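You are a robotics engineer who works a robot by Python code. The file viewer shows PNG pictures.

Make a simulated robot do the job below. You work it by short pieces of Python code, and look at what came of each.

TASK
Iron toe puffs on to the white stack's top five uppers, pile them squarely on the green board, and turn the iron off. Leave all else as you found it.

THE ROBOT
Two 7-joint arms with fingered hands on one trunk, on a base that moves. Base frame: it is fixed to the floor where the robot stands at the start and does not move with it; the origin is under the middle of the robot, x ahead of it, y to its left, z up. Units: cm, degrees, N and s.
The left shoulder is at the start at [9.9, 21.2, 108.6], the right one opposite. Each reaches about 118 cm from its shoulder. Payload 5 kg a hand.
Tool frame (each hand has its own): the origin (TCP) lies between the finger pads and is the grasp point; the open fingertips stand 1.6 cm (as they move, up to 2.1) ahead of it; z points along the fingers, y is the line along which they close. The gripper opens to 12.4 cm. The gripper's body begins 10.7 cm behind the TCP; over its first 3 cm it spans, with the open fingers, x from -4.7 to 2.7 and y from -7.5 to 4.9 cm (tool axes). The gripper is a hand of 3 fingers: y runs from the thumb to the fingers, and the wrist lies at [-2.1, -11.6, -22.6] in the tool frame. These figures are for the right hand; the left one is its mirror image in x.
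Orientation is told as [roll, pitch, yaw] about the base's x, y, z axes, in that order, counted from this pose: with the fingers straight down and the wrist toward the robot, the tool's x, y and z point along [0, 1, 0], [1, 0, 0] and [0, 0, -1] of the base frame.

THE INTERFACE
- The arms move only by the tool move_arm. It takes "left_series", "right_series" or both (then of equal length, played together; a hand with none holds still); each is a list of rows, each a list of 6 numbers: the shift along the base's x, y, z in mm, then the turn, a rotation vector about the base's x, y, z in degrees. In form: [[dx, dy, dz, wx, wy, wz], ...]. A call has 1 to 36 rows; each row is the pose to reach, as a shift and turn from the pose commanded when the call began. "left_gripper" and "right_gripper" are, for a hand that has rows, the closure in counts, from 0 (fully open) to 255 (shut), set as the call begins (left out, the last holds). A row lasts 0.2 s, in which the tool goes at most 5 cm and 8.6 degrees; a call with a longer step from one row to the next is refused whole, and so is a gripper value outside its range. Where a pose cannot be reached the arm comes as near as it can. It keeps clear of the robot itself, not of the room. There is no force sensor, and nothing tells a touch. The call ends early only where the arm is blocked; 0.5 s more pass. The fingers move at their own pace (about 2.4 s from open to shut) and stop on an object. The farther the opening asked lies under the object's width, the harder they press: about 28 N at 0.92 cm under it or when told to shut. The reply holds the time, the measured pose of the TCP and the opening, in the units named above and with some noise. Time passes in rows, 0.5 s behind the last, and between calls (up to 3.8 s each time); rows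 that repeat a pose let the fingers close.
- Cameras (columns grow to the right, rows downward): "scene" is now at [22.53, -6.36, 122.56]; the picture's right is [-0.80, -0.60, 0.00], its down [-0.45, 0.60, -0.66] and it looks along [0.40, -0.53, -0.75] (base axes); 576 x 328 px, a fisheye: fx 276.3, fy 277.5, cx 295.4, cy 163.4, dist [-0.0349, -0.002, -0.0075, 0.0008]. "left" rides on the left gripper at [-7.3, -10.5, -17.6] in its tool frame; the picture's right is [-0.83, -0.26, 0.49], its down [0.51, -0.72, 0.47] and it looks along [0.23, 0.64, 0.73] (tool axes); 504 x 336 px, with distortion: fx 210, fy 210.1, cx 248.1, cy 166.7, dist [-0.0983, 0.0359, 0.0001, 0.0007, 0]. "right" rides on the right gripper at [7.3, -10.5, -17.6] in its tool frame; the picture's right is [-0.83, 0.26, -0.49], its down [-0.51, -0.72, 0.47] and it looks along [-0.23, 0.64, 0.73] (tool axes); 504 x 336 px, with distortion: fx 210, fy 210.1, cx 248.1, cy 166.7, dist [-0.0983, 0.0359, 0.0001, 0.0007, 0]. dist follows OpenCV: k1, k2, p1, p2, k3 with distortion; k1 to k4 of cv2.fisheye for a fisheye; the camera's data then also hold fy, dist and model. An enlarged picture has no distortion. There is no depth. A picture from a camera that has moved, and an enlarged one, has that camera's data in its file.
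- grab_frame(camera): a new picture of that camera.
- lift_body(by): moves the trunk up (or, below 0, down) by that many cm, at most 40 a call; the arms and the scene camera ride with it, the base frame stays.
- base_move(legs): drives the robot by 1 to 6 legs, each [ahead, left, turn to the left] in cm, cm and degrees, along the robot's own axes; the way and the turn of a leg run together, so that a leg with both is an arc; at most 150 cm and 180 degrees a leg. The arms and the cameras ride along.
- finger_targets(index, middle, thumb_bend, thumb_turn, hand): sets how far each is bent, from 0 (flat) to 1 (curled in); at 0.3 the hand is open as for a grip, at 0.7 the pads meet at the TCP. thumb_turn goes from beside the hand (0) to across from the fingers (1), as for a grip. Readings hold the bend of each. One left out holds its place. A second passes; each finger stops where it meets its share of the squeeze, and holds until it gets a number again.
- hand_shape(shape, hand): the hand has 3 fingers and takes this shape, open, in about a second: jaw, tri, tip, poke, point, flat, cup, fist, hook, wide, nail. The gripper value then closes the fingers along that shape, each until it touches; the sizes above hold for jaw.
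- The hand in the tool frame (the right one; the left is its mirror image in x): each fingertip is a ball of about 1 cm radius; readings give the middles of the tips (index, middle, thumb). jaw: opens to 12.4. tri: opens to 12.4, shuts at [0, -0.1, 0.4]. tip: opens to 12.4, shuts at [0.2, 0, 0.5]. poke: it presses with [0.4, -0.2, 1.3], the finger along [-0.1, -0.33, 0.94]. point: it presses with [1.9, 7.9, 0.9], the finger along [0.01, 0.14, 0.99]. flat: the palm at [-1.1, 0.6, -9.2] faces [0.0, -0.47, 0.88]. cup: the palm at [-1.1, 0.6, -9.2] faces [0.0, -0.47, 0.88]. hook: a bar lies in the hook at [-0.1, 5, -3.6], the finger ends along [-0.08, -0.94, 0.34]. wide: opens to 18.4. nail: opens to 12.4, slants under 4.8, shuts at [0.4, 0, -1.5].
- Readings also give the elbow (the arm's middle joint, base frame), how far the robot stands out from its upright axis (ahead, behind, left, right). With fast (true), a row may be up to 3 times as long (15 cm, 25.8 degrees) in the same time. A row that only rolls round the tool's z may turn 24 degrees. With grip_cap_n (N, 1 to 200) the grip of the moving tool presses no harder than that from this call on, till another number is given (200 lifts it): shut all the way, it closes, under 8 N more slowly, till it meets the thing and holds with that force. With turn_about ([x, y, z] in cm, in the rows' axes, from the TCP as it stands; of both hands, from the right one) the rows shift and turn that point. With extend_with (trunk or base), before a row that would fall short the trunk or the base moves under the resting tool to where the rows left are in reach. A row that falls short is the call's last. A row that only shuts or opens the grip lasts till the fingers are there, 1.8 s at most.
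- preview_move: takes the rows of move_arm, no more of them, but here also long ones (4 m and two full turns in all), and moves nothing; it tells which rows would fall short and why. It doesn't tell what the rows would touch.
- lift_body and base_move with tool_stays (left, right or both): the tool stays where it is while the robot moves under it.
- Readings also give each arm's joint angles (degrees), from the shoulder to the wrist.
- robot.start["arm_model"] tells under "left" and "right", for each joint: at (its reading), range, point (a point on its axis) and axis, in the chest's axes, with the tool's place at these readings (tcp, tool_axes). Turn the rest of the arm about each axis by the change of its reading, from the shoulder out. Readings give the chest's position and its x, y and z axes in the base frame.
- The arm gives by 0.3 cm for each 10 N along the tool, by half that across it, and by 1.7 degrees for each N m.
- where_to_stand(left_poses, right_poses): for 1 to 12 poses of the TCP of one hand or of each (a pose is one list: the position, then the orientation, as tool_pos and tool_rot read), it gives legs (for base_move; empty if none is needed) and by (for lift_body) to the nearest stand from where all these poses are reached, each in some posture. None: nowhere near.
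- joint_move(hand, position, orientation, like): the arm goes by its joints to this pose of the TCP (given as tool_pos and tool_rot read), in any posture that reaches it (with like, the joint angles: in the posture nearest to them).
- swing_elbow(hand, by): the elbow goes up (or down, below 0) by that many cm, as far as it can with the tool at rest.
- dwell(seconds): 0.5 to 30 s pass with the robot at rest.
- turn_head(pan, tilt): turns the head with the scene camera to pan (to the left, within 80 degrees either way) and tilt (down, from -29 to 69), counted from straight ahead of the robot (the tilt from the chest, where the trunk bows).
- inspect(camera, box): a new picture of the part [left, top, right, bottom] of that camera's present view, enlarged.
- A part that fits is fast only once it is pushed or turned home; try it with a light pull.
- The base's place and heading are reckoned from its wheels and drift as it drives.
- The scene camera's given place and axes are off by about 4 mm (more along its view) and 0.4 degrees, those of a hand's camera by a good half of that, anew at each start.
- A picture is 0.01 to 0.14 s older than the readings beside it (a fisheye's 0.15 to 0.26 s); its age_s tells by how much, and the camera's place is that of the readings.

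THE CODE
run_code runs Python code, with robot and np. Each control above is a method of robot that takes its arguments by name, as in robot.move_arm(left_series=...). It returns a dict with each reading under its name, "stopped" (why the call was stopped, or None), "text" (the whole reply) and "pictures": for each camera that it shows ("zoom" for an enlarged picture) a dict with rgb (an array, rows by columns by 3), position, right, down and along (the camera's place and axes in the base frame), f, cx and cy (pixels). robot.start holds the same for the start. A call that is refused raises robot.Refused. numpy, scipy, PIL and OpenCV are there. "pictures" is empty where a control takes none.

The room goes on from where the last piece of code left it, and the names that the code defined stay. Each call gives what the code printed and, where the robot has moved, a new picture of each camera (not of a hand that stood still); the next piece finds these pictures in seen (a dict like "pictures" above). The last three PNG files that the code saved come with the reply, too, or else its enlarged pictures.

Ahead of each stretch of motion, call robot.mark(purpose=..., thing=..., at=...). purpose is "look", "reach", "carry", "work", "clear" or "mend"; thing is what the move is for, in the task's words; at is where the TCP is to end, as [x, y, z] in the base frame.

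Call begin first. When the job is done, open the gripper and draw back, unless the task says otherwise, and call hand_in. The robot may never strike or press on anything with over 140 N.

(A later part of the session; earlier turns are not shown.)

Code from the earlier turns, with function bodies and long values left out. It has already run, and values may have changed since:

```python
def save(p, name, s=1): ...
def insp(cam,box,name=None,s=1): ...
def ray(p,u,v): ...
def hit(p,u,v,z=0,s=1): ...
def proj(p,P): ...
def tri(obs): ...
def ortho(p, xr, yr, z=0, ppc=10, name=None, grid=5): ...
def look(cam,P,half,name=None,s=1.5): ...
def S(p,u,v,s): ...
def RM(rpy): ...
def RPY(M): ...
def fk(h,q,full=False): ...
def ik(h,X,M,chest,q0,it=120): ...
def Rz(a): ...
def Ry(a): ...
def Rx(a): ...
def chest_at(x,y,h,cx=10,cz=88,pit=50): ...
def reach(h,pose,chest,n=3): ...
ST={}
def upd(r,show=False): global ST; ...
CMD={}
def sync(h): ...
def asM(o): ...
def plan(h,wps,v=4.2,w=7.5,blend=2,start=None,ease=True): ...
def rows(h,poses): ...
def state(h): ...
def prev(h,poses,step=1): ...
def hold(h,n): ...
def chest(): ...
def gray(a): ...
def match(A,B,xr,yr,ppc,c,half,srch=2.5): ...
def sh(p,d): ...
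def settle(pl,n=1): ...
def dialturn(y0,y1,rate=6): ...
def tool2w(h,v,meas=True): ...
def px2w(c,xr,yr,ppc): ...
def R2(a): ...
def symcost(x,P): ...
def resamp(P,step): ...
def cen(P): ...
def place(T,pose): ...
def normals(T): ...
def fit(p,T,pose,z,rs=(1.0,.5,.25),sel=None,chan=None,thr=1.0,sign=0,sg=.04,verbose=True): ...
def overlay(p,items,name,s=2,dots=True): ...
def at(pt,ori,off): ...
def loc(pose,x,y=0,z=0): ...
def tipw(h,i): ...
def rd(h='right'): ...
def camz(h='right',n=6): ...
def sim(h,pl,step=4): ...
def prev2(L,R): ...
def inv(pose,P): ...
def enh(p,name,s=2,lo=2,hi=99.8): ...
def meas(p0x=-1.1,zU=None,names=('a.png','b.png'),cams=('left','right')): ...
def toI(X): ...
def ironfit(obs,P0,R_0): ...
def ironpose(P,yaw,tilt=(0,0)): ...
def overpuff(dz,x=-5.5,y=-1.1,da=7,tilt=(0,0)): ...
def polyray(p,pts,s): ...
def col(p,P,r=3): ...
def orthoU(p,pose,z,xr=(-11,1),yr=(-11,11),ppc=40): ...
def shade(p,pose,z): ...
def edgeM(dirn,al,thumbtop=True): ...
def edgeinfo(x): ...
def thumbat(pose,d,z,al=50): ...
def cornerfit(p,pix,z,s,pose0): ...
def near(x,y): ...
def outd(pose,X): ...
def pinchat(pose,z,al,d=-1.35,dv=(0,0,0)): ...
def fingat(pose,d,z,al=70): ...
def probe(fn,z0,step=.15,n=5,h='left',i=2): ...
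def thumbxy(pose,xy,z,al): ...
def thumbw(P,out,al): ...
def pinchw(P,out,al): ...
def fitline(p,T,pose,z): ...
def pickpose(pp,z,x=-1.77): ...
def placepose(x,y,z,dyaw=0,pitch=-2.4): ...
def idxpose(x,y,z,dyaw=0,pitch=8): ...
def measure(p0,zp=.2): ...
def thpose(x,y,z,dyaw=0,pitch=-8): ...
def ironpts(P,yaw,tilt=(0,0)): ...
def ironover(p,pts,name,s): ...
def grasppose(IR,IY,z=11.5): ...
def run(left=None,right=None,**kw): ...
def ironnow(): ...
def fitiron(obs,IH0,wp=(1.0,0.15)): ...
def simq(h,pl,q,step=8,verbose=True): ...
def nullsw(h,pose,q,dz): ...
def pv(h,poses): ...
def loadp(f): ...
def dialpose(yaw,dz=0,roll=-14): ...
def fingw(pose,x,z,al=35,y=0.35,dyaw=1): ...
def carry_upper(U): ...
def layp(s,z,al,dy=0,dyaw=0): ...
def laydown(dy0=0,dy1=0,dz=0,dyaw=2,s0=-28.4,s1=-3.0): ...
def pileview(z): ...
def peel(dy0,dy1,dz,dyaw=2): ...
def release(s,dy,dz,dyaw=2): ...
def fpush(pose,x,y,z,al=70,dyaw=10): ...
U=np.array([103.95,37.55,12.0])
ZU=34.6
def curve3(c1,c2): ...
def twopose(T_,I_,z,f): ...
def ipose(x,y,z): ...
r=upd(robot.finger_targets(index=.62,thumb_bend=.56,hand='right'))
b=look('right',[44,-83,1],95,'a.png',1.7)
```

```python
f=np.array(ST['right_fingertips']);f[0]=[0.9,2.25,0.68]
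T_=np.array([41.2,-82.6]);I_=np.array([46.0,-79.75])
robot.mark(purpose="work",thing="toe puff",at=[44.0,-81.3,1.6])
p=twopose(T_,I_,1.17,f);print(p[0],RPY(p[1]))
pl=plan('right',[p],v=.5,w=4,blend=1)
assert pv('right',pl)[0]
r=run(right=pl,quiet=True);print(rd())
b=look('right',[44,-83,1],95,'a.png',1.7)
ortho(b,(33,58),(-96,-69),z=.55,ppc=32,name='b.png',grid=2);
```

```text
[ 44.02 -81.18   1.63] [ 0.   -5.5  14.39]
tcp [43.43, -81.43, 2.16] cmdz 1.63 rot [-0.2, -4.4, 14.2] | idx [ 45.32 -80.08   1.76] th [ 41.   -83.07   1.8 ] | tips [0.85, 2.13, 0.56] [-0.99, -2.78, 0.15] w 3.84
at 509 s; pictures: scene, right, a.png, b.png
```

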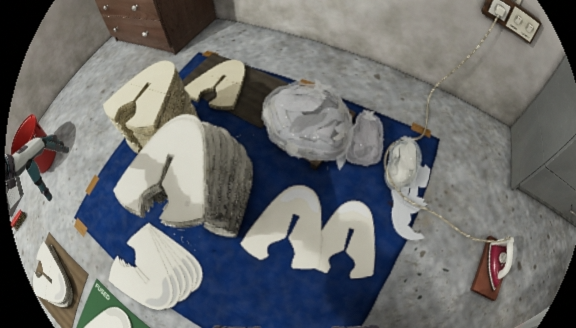

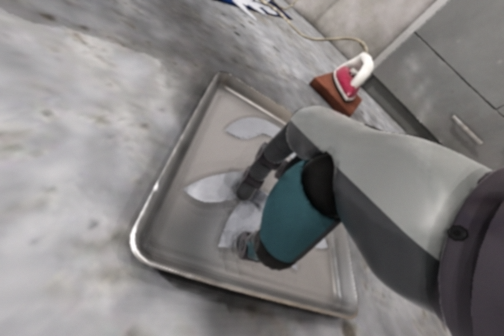

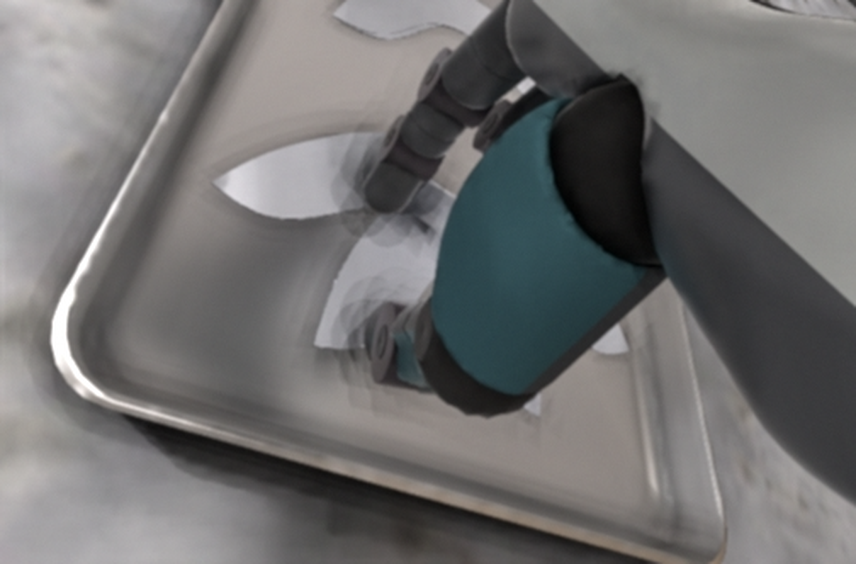

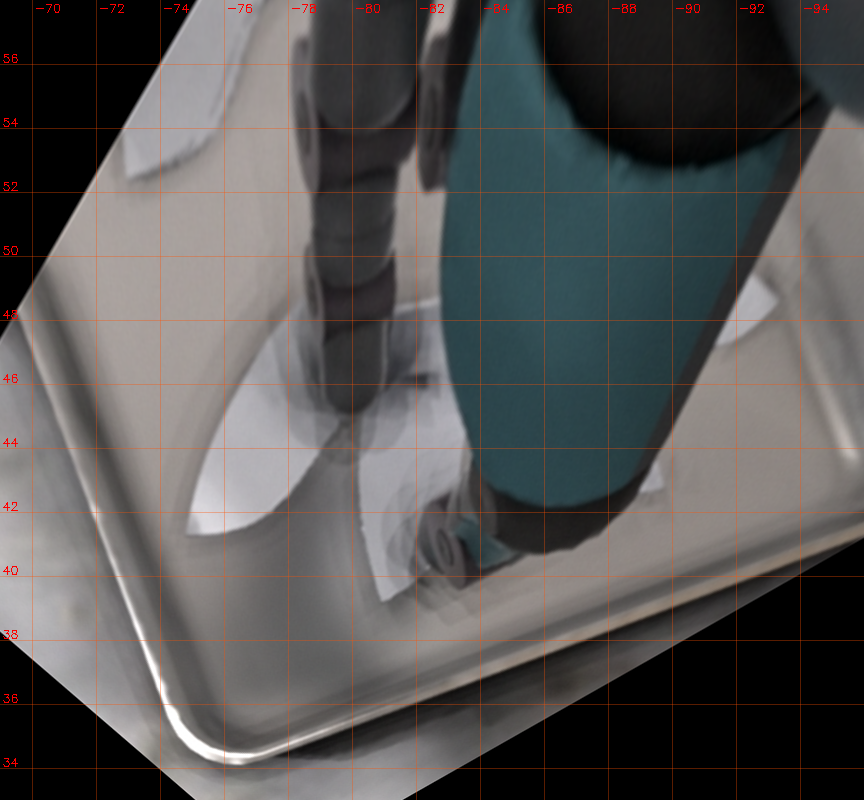

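```python
f=np.array(ST['right_fingertips'])
T_=np.array([41.7,-82.0]);I_=np.array([46.0,-78.8])
p1=twopose(np.array([41.3,-82.7]),np.array([45.7,-79.6]),2.5,f);p2=twopose(T_,I_,2.3,f)
pl=plan('right',[p1,p2],v=.7,w=4,blend=1)
r=run(right=pl,quiet=True);print(rd(),ST['right_bend'])
b=look('right',[44,-83,1],95,'a.png',1.7)
ortho(b,(33,58),(-96,-69),z=.55,ppc=32,name='b.png',grid=2);
```

```text
tcp [44.02, -80.25, 2.37] cmdz 2.68 rot [-0.2, -5.0, 15.7] | idx [ 45.88 -78.85   1.99] th [ 41.28 -81.8    1.73] | tips [0.85, 2.13, 0.56] [-0.75, -3.1, 0.37] w 4.07 [0.62, 0.93, 0.57, 1.0]
at 511 s; pictures: scene, right, a.png, b.png
```

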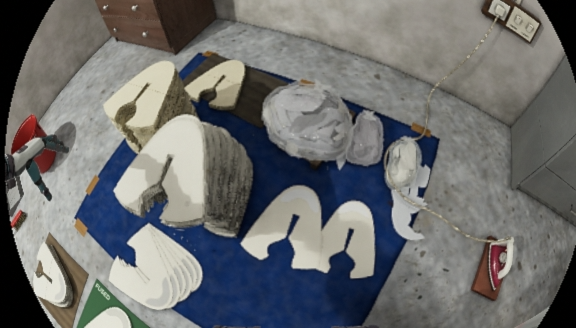

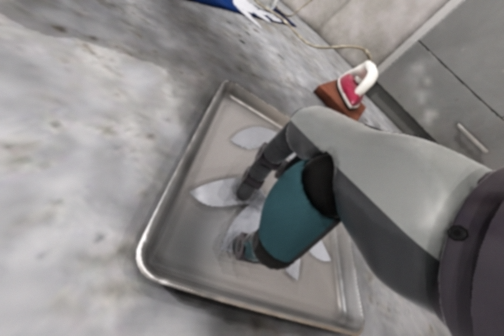

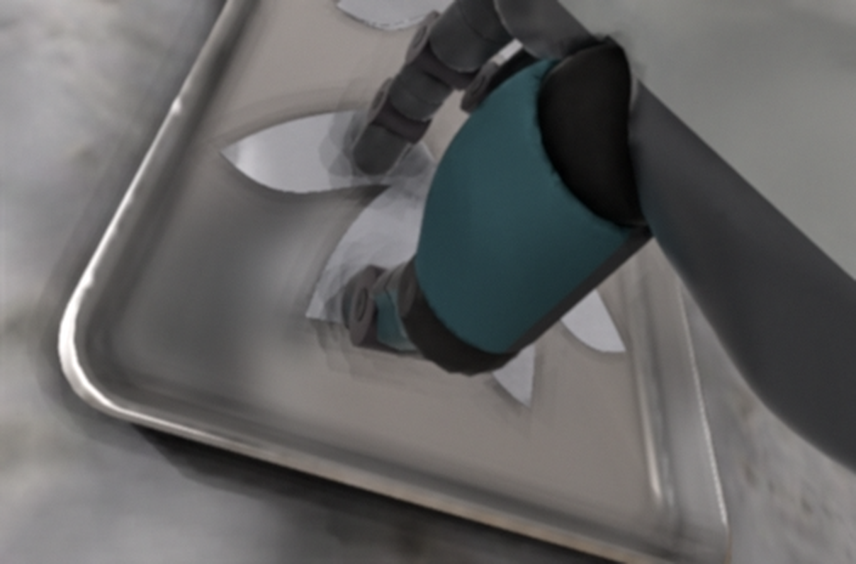

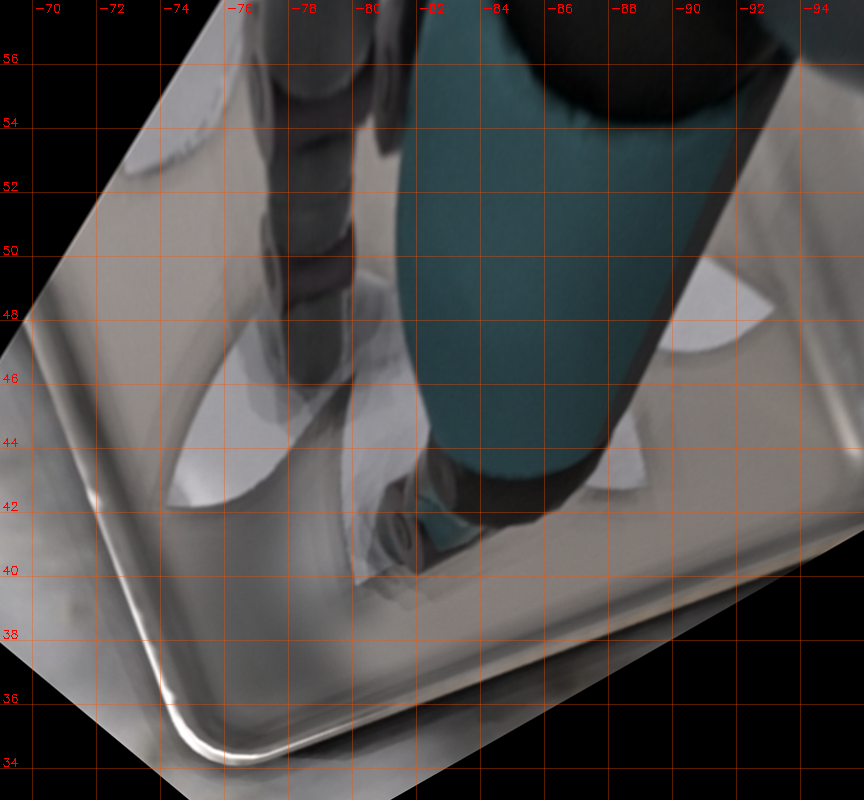

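```python
f=np.array(ST['right_fingertips'])
T_=np.array([41.6,-81.6]);I_=np.array([46.4,-78.4])
p=twopose(T_,I_,1.3,f);print(p[0],RPY(p[1]))
pl=plan('right',[p],v=.6,w=4,blend=1)
r=run(right=pl+[pl[-1]],quiet=True);print(rd(),ST['right_bend'])
zi,zt=tipw('right',0)[2],tipw('right',2)[2]
if max(zi,zt)<1.62:
    r=upd(robot.finger_targets(index=.33,hand='right'));print(rd(),ST['right_bend'])
b=look('right',[45,-82,1],100,'a.png',1.7)
ortho(b,(33,58),(-96,-69),z=.55,ppc=32,name='b.png',grid=2);
```

```text
[ 44.46 -79.91   1.78] [ 0.   -2.08 16.68]
tcp [44.21, -80.12, 1.9] cmdz 1.78 rot [-0.1, -1.4, 16.6] | idx [ 46.02 -78.69   1.39] th [ 41.41 -81.73   1.56] | tips [0.85, 2.13, 0.56] [-0.74, -3.15, 0.26] w 4.15 [0.62, 0.93, 0.58, 1.0]
tcp [44.15, -80.18, 2.08] cmdz 1.78 rot [-0.1, -1.4, 16.7] | idx [ 47.77 -78.27   1.52] th [ 41.27 -81.64   1.76] | tips [0.79, 4.0, 0.66] [-0.57, -3.18, 0.24] w 5.81 [0.49, 0.93, 0.57, 1.0]
at 514 s; pictures: scene, right, a.png, b.png
```

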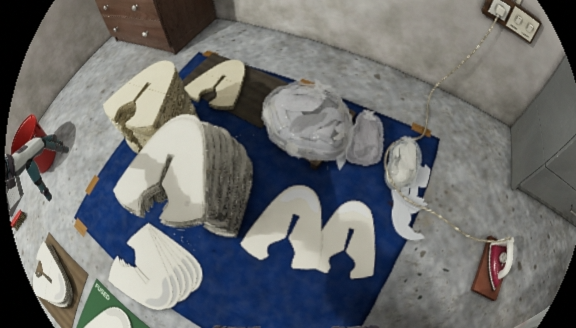

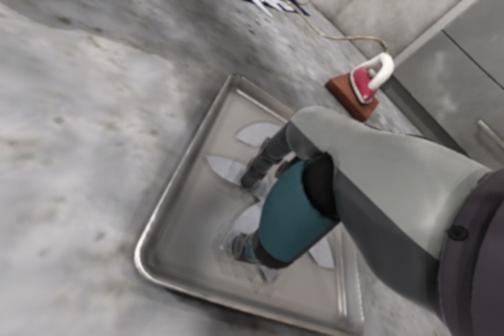

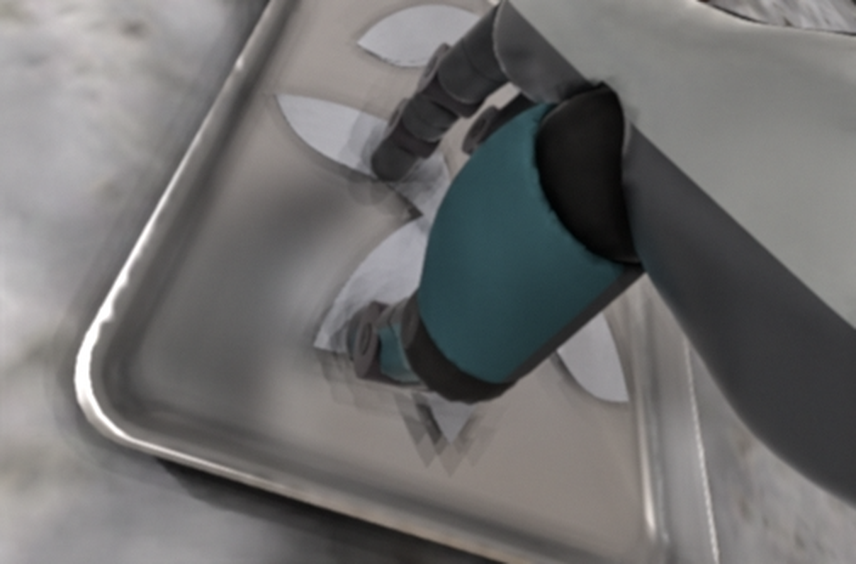

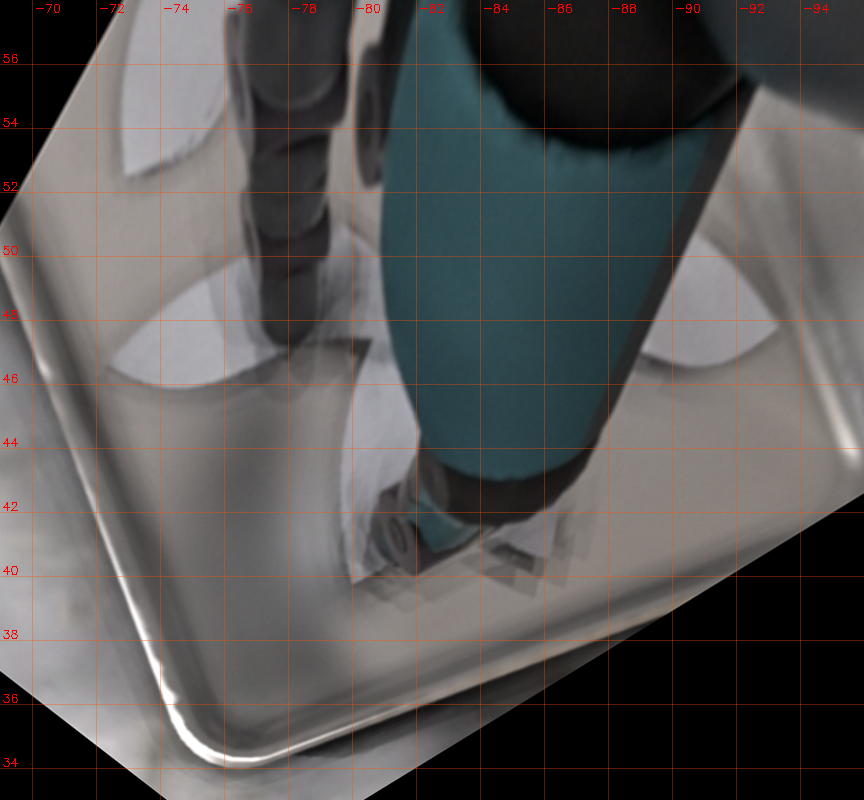

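```python
P,M=CMD['right']
r=run(right=[(P,M)],quiet=True);print(rd(),ST['right_bend'])
b=look('right',[45,-82,1],100,'a.png',1.7)
ortho(b,(33,58),(-96,-69),z=.55,ppc=32,name='b.png',grid=2);
```

```text
tcp [44.31, -80.07, 2.01] cmdz 1.78 rot [-0.1, -1.5, 16.6] | idx [ 49.52 -77.66   1.55] th [ 41.32 -81.55   1.74] | tips [0.82, 5.67, 0.61] [-0.56, -3.29, 0.18] w 7.62 [0.39, 0.93, 0.52, 1.0]
at 515 s; pictures: scene, right, a.png, b.png
```

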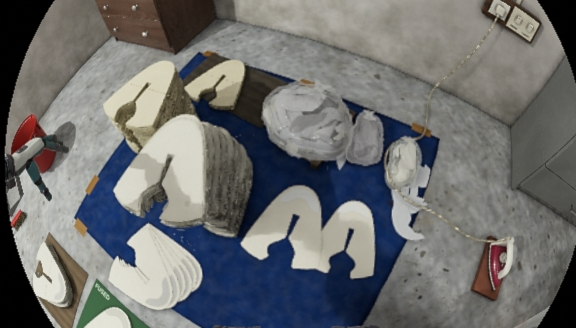

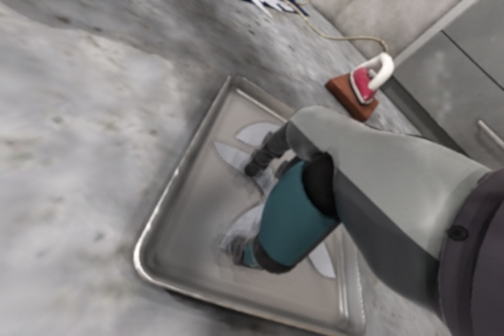

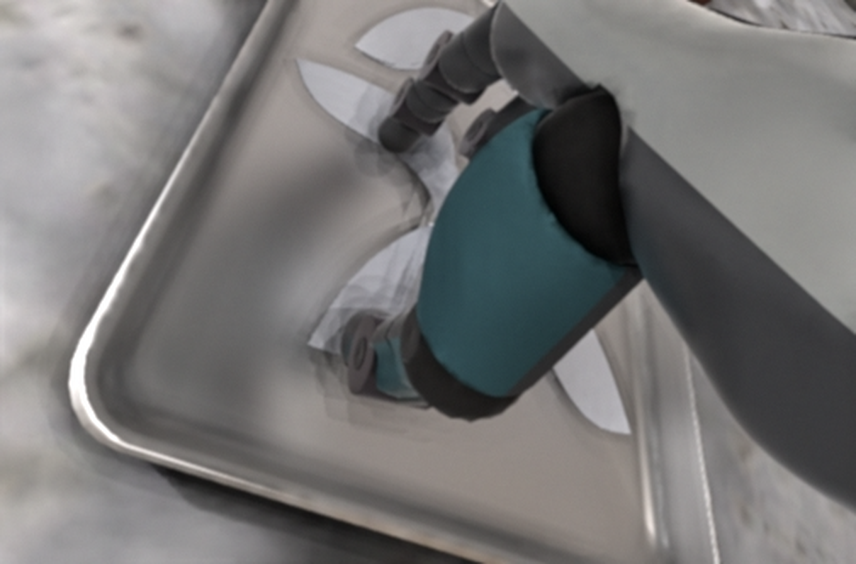

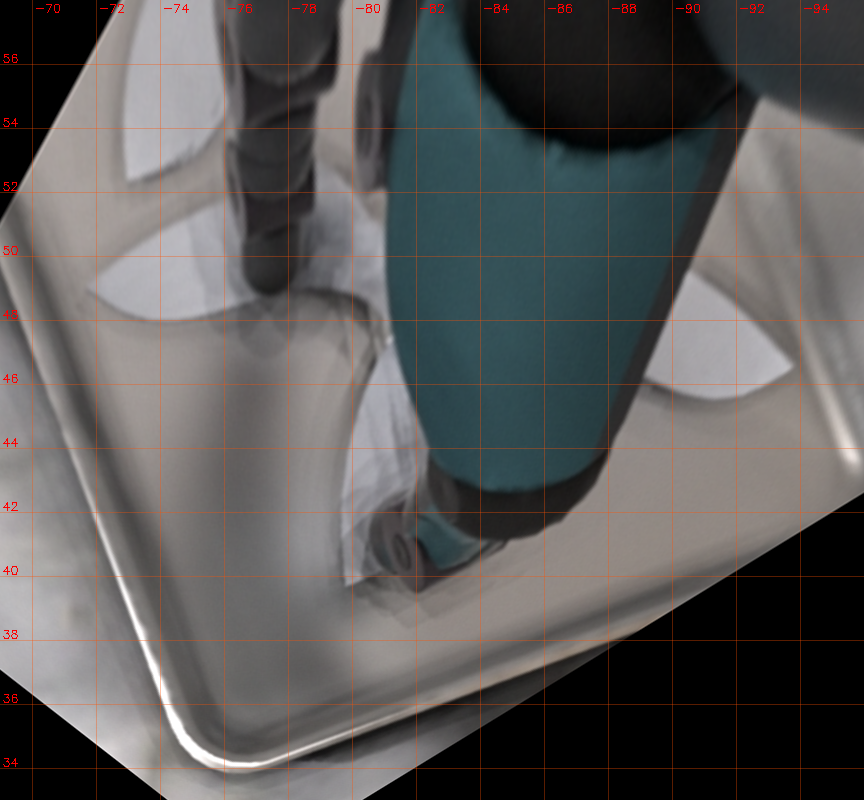

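```python
r=upd(robot.finger_targets(index=.33,thumb_bend=.38,hand='right'));print(rd(),ST['right_bend'])
b=look('right',[46,-82,1],105,'a.png',1.7)
ortho(b,(33,58),(-96,-69),z=.55,ppc=32,name='b.png',grid=2);
```

```text
tcp [44.37, -79.91, 1.91] cmdz 1.78 rot [0.0, -1.5, 16.5] | idx [ 49.88 -77.42   1.45] th [ 40.41 -81.7    1.71] | tips [0.82, 5.98, 0.62] [-0.59, -4.31, 0.09] w 8.87 [0.37, 0.93, 0.5, 1.0]
at 516 s; pictures: scene, right, a.png, b.png
```

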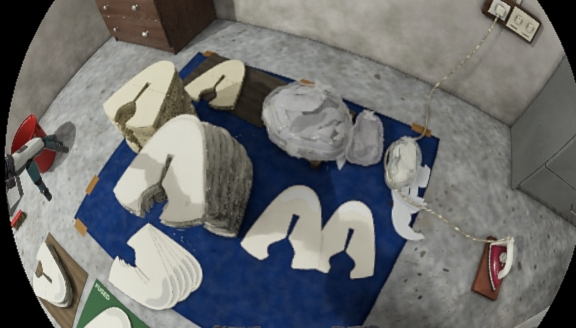

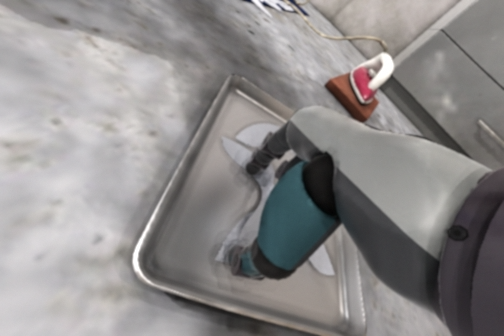

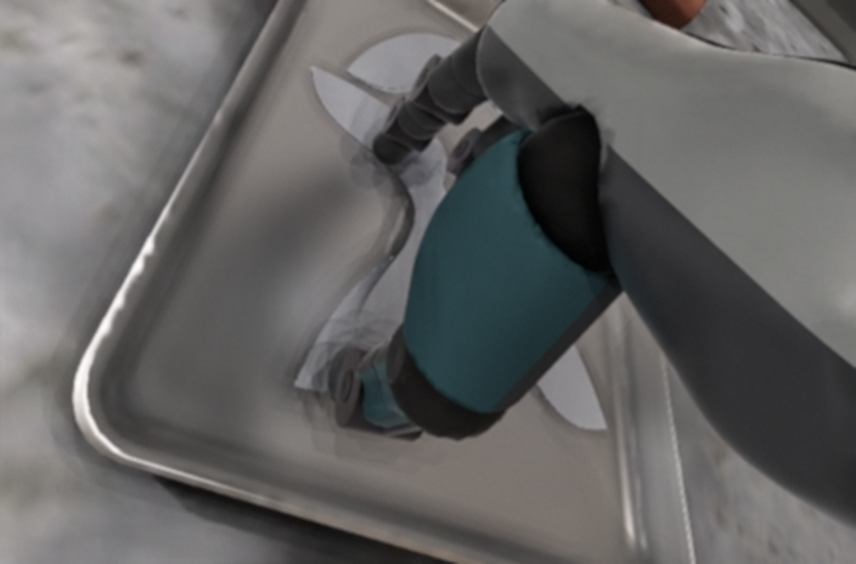

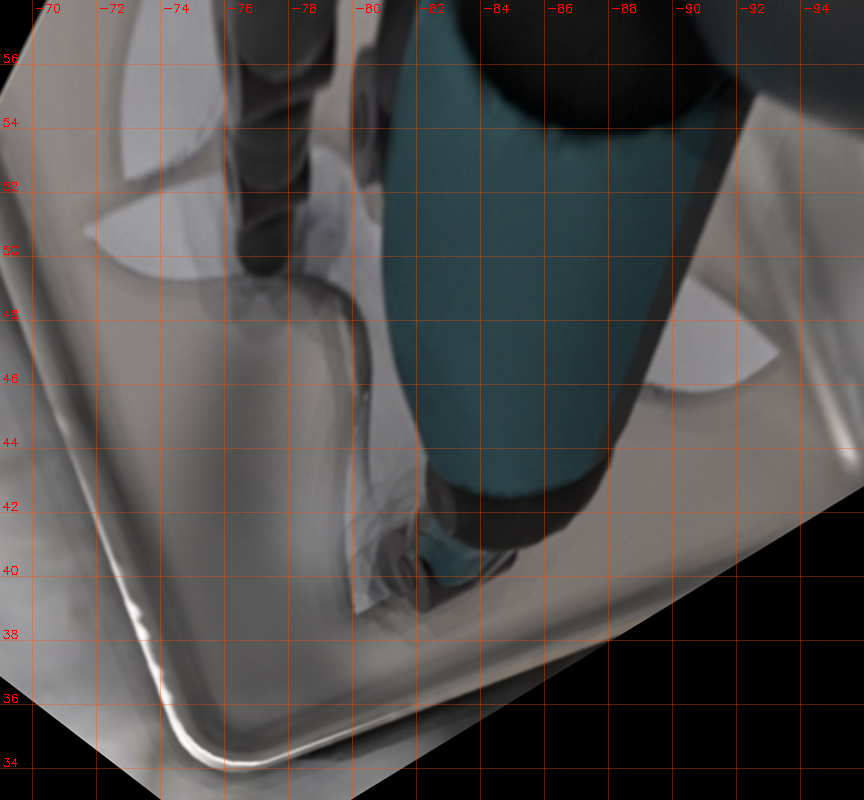

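```python
P,M=CMD['right']
pl=[(P,M)]*3
pl+=plan('right',[(P+[0,0,2.5],M,1.2),(np.array([50.5,-82.5,9.5]),RM([0,0,-10]))],v=2.5,w=7,blend=1)
assert pv('right',pl)[0]
robot.mark(purpose="reach",thing="toe puff",at=[50.5,-82.5,9.5])
r=run(right=pl,quiet=True);print(rd(),ST['right_bend'],ST['right_joint angles'])
b=look('right',[48,-82,1],115,'a.png',1.7)
ortho(b,(33,66),(-96,-67),z=.55,ppc=28,name='b.png',grid=2);
```

```text
tcp [50.47, -82.22, 9.37] cmdz 9.50 rot [0.3, -0.1, -10.5] | idx [ 56.93 -82.57   8.75] th [ 44.5  -81.89   8.99] | tips [0.83, 6.41, 0.64] [-0.77, -5.93, 0.37] w 10.91 [0.33, 0.93, 0.39, 1.0] [11.6, 61.7, -94.4, 78.4, 115.9, 79.4, 5.8]
at 519 s; pictures: scene, right, a.png, b.png
```

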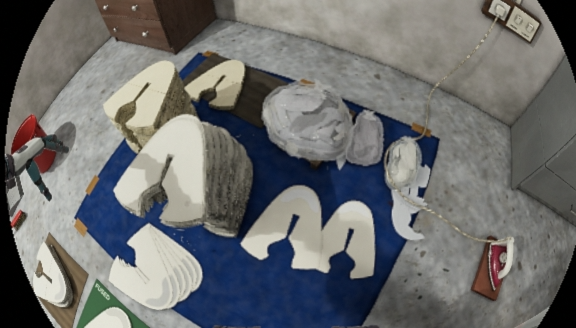

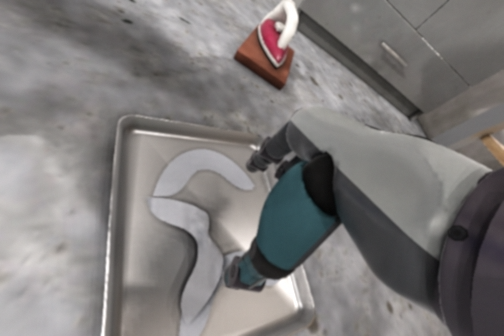

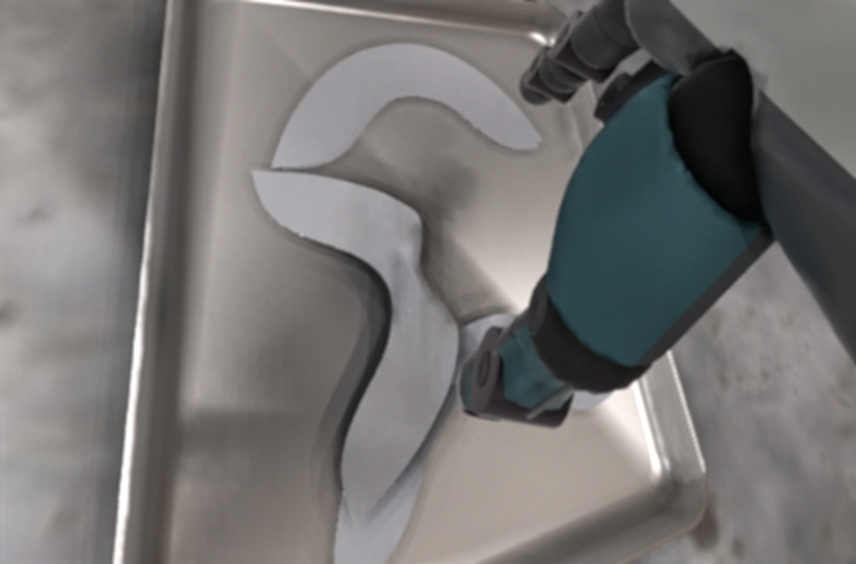

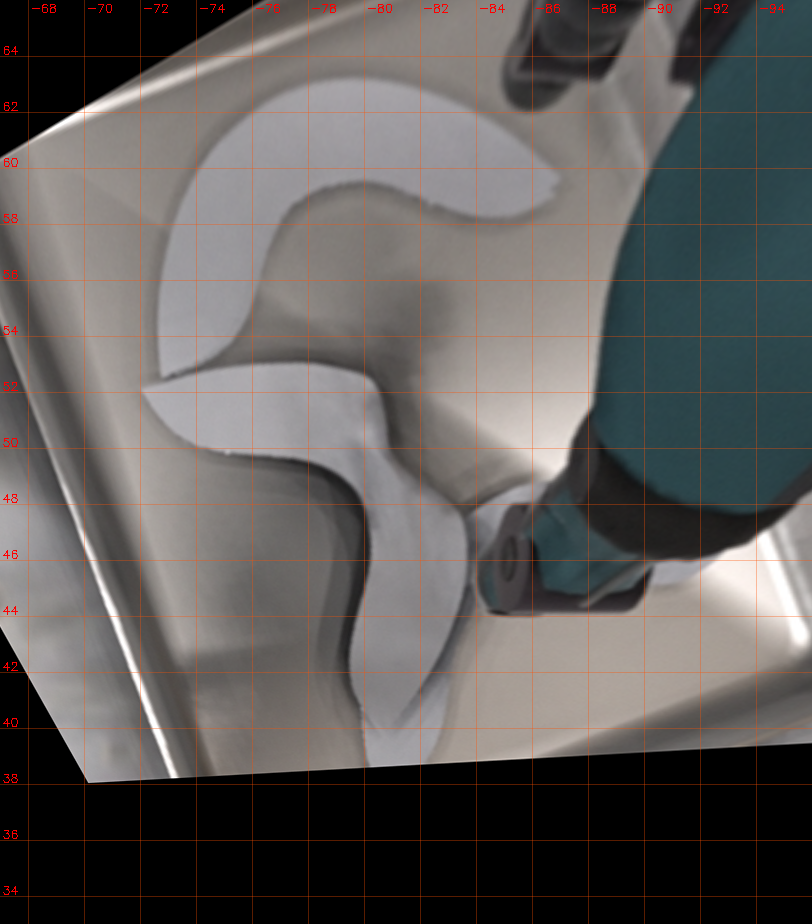

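```python
q=np.array(ST['right_joint angles'])
for hd in (-55,-48,-40):
    pp=np.r_[np.array([49.4,-80.2])+1.77*np.array([np.cos(np.radians(hd)),np.sin(np.radians(hd))]),hd]
    pl=plan('right',[pickpose(pp,5),pickpose(pp,1.05)],v=2)
    ok,r=pv('right',pl);print(hd,ok)
    simq('right',pl,q,step=100)
print([ (j['range']) for j in robot.start['arm_model']['right']['joints']] if 'joints' in robot.start['arm_model']['right'] else robot.start['arm_model']['right'].keys())
```

```text
-55 True
   0 [ 11.  62. -94.  79. 117.  79.   6.] 0.01 [ 67.57 -80.27  65.26]
   9 [ 13.  52. -83.  75. 145.  70.  20.] 0.01 [ 63.16 -76.66  59.17]
-48 True
   0 [ 12.  62. -94.  79. 117.  79.   6.] 0.01 [ 67.57 -80.26  65.25]
   9 [ 13.  51. -84.  73. 141.  71.  18.] 0.01 [ 62.85 -76.46  58.91]
-40 True
   0 [ 12.  61. -94.  79. 117.  79.   6.] 0.01 [ 67.48 -80.22  65.14]
   7 [ 13.  51. -86.  70. 135.  72.  16.] 0.01 [ 62.56 -76.23  58.62]
dict_keys(['at', 'range', 'point', 'axis', 'slides', 'tcp', 'tool_axes'])
at 519 s; pictures: scene
```

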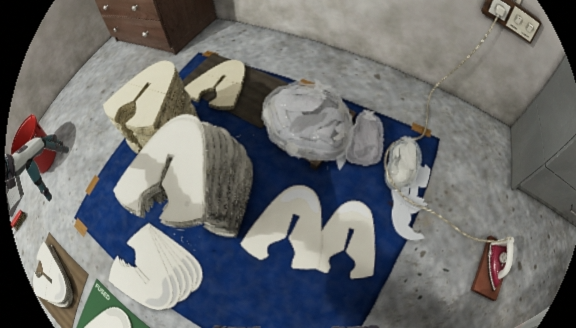

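```python
hd=-52
pp=np.r_[np.array([49.4,-80.2])+1.77*np.array([np.cos(np.radians(hd)),np.sin(np.radians(hd))]),hd]
robot.mark(purpose="reach",thing="toe puff",at=list(map(float,pickpose(pp,1.05)[0])))
r=upd(robot.hand_shape(shape='nail',hand='right'))
pl=plan('right',[pickpose(pp,4.0)],v=1.2,w=5)
r=run(right=pl,rg=182,grip_cap_n=20,quiet=True);print(rd(),ST['right_bend'],ST['right_joint angles'])
b=look('right',[49,-80,1],100,'a.png',1.7)
ortho(b,(37,62),(-92,-67),z=.55,ppc=32,name='b.png',grid=2);
```

```text
tcp [49.06, -80.34, 2.31] cmdz 2.50 rot [0.3, -2.6, -52.0] | idx [ 51.06 -82.2    3.8 ] th [ 46.61 -77.07   2.53] | tips [0.44, 2.76, -1.36] [0.09, -4.07, -0.4] w 4.80 [0.7, 0.93, 0.41, 1.0] [10.7, 54.2, -82.6, 78.8, 142.7, 73.0, 18.9]
at 523 s; pictures: scene, right, a.png, b.png
```

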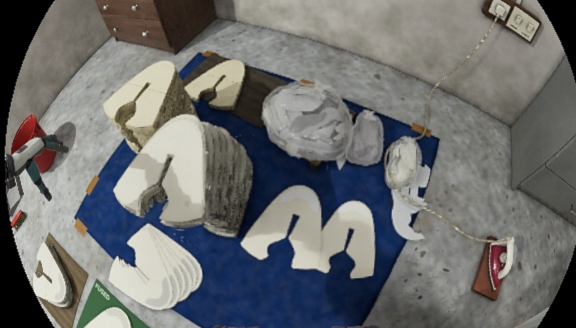

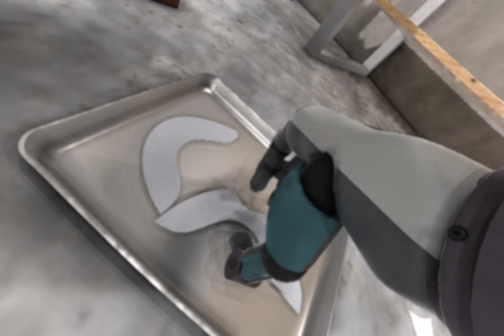

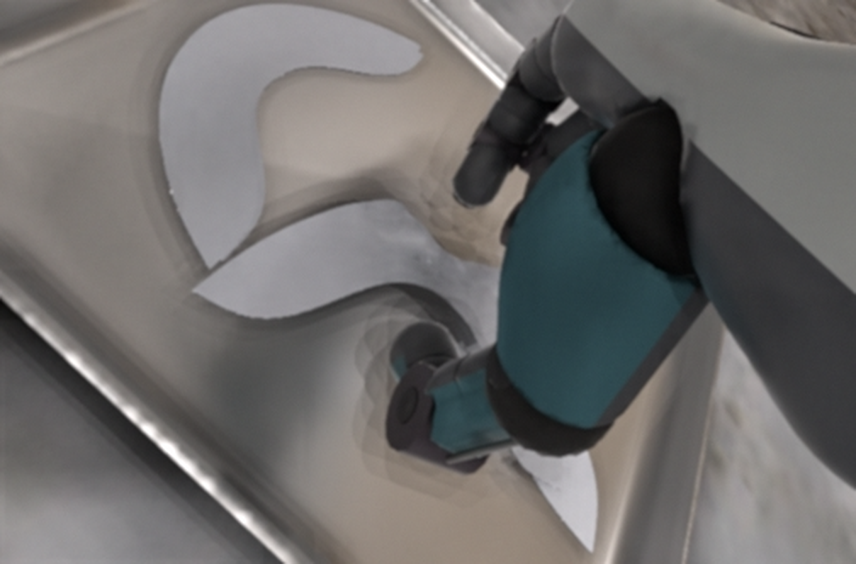

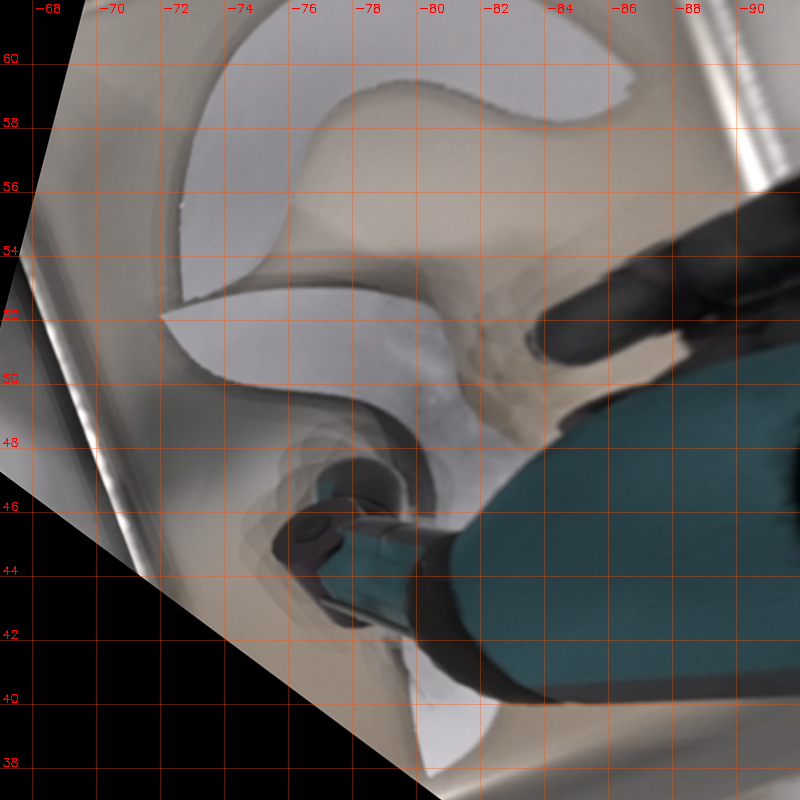

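```python
pp=np.r_[np.array([49.55,-80.3])+1.77*np.array([np.cos(np.radians(hd)),np.sin(np.radians(hd))]),hd]
pl=plan('right',[pickpose(pp,2.6),(*pickpose(pp,1.15),.35)],v=.45,w=5,blend=1)
r=run(right=pl,quiet=True);print(rd(),ST['right_bend'])
if ST['right_fingertips'][2][2]<-1.2:
    r=run(right=[pl[-1]]*6,rg=255,grip_cap_n=5,quiet=True);print(rd(),ST['right_bend'])
b=look('right',[49,-80,1],100,'a.png',1.7)
```

```text
tcp [49.16, -80.55, -0.26] cmdz -0.35 rot [0.3, -2.5, -52.1] | idx [ 51.09 -82.45   1.32] th [ 47.6  -78.1    1.34] | tips [0.36, 2.75, -1.46] [0.29, -2.82, -1.72] w 3.67 [0.7, 0.93, 0.5, 1.0]
tcp [49.22, -80.69, -0.13] cmdz -0.35 rot [0.4, -2.6, -52.0] | idx [ 50.05 -80.71   1.35] th [ 48.49 -79.35   1.52] | tips [0.65, 0.59, -1.45] [0.26, -1.43, -1.71] w 0.21 [0.76, 0.93, 0.5, 1.0]
at 527 s; pictures: scene, right, a.png
```

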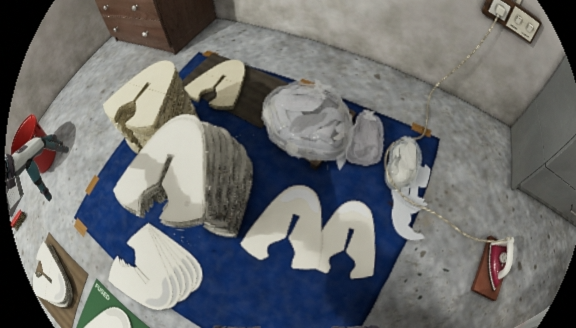

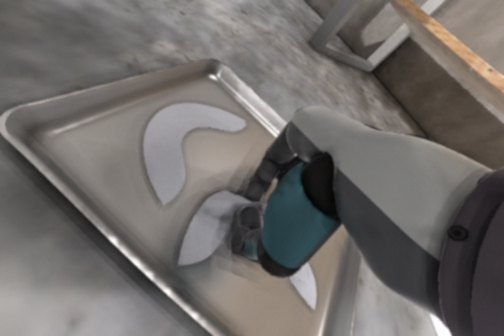

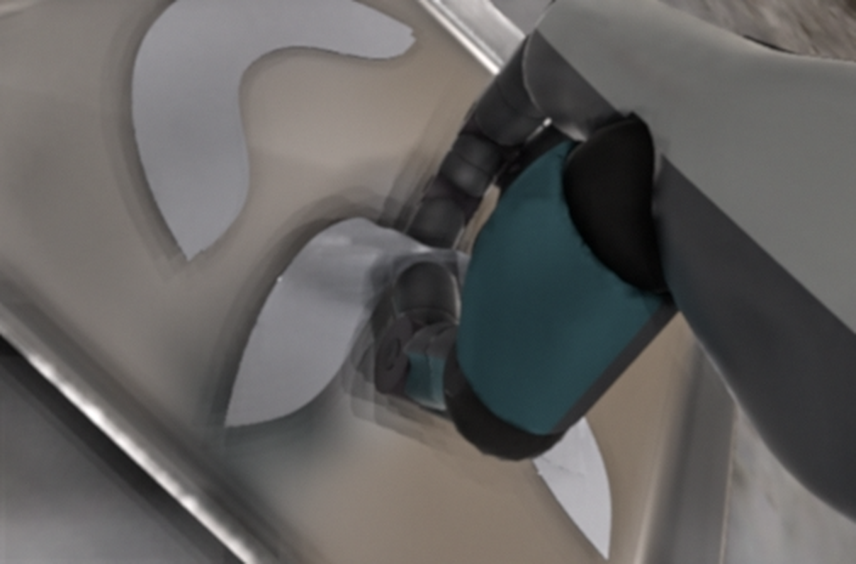

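```python
robot.mark(purpose="carry",thing="toe puff",at=list(map(float,placepose(-1,0,ZU+1.3)[0])))
P,M=CMD['right']
pl=plan('right',[(P+[0,0,2.5],M,.8),(P+[.5,0.3,6],M,1.4),(np.array([53,-78.5,13]),RM([0,-2.4,-30]),2.2)],v=2,w=6,blend=1)
assert pv('right',pl)[0]
r=run(right=pl,quiet=True);print(rd(),ST['right_bend'])
b=look('right',tipw('right',0)-[0,0,4],150,'a.png',1.7)
ortho(b,(33,66),(-96,-67),z=.55,ppc=28,name='b.png',grid=2);
```

```text
tcp [52.94, -78.46, 12.63] cmdz 13.00 rot [0.1, -2.5, -30.1] | idx [ 53.72 -78.16  14.11] th [ 51.78 -77.43  14.29] | tips [0.65, 0.59, -1.45] [0.31, -1.45, -1.72] w 0.00 [0.76, 0.99, 0.5, 1.0]
at 530 s; pictures: scene, right, a.png, b.png
```

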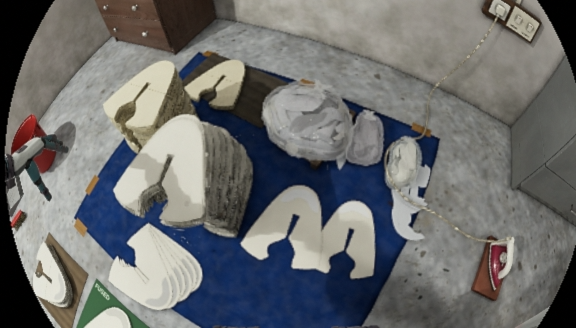

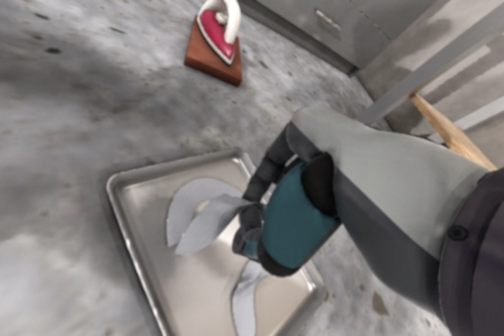

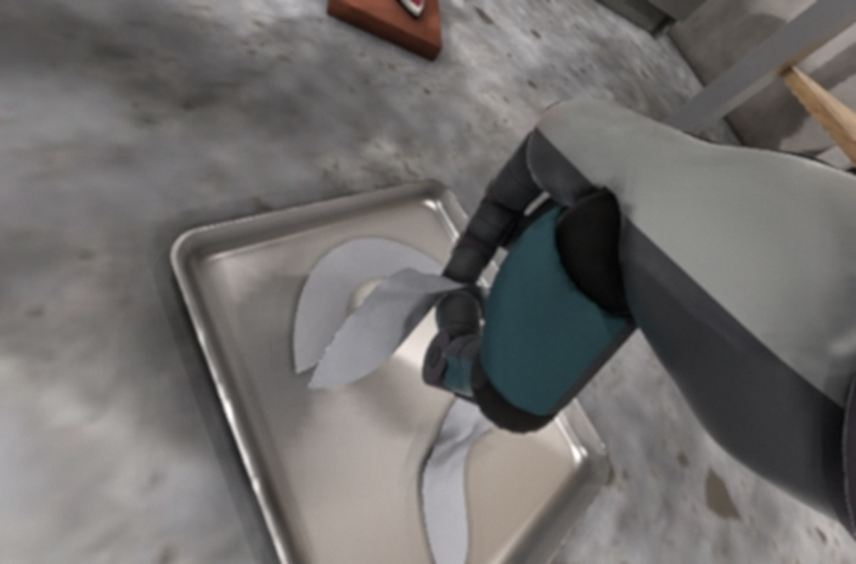

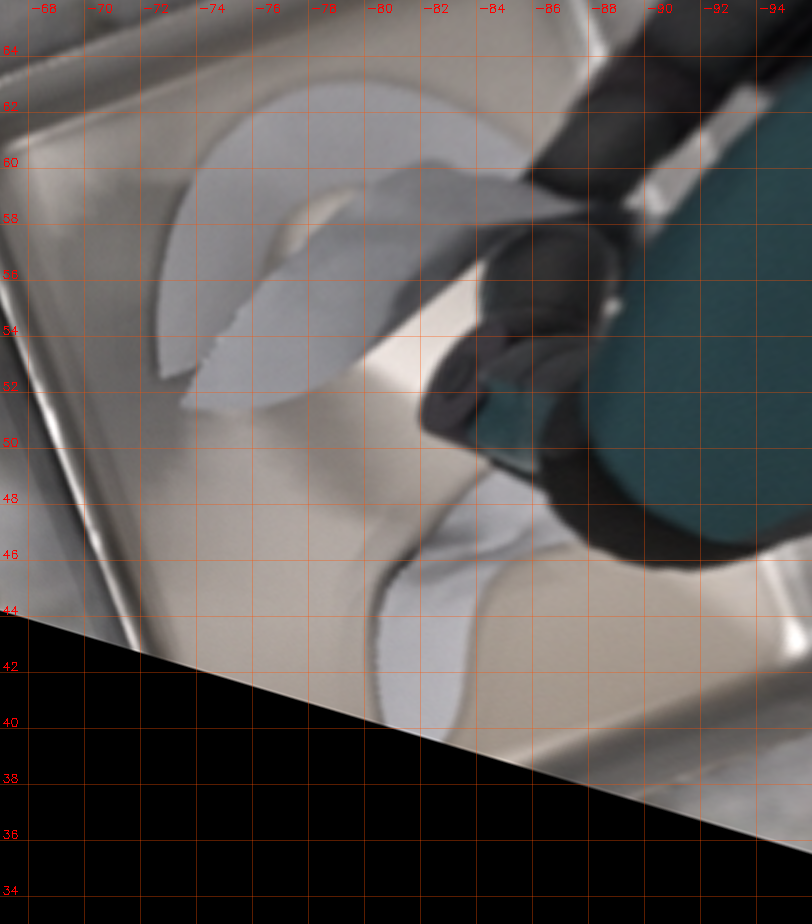

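```python
wps=[([68,-70,18],[0,-2.4,2]),([92,-54,25],[0,-2.4,18]),([107,-22,36],[0,-2.4,14]),([104,14,44],[0,-2.4,4]),placepose(-4.5,0,ZU+10,-14)]
pl=plan('right',wps,v=4.6)
ok,r=pv('right',pl);print(ok,len(pl));w,mx,q=simq('right',pl,np.array(ST['right_joint angles']))
pl2=plan('right',[placepose(-1,0,ZU+1.3,-16)],start=pl[-1]);print(simq('right',pl2,q,verbose=False))
if ok:
    r=run(right=pl,quiet=True);print(rd(),ST['right_joint angles'])
    a=look('left',loc(U,-4,2,ZU+5),55,'a.png',1.5)
    b=look('right',tipw('right',0)-[0,0,4],130,'b.png',1.5)
    s=look('scene',loc(U,-6,2,ZU+4),55,'c.png',1.5)
```

```text
True 34
   0 [ 10.  67. -88.  96. 128.  83.   5.] 0.0 [ 70.35 -81.56  68.48]
   8 [ 28.  90. -81. 122. 121.  61. -34.] 0.0 [ 83.99 -81.51  82.77]
   16 [ 129.   76. -146.  139.  163.   64.  -64.] 14.6 [ 99.73 -71.22  83.69]
   24 [  43.  -18.  -19.  125.  145.   87. -163.] 0.0 [ 59.94 -22.54  40.8 ]
   32 [  82.  -21.  -55.   77.  158.  106. -106.] 0.0 [83.34 -8.72 51.52]
   33 [  85.  -21.  -58.   75.  162.  106. -103.] 0.0 [84.62 -7.95 52.85]
(np.float64(0.015409867005487477), np.float64(4.050536690899534), array([ 84.14, -20.88, -57.27,  62.73, 161.57,  95.7 , -97.85]))
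tcp [99.57, 36.31, 43.07] cmdz 43.10 rot [-0.2, -2.8, -2.1] | idx [100.11  36.95  44.54] th [98.31 36.66 44.58] | tips [0.65, 0.59, -1.45] [0.3, -1.2, -1.57] w 0.00 [99.2, -15.0, -74.9, 73.8, 6.8, -107.4, 94.2]
at 541 s; pictures: scene, right, a.png, b.png, c.png
```

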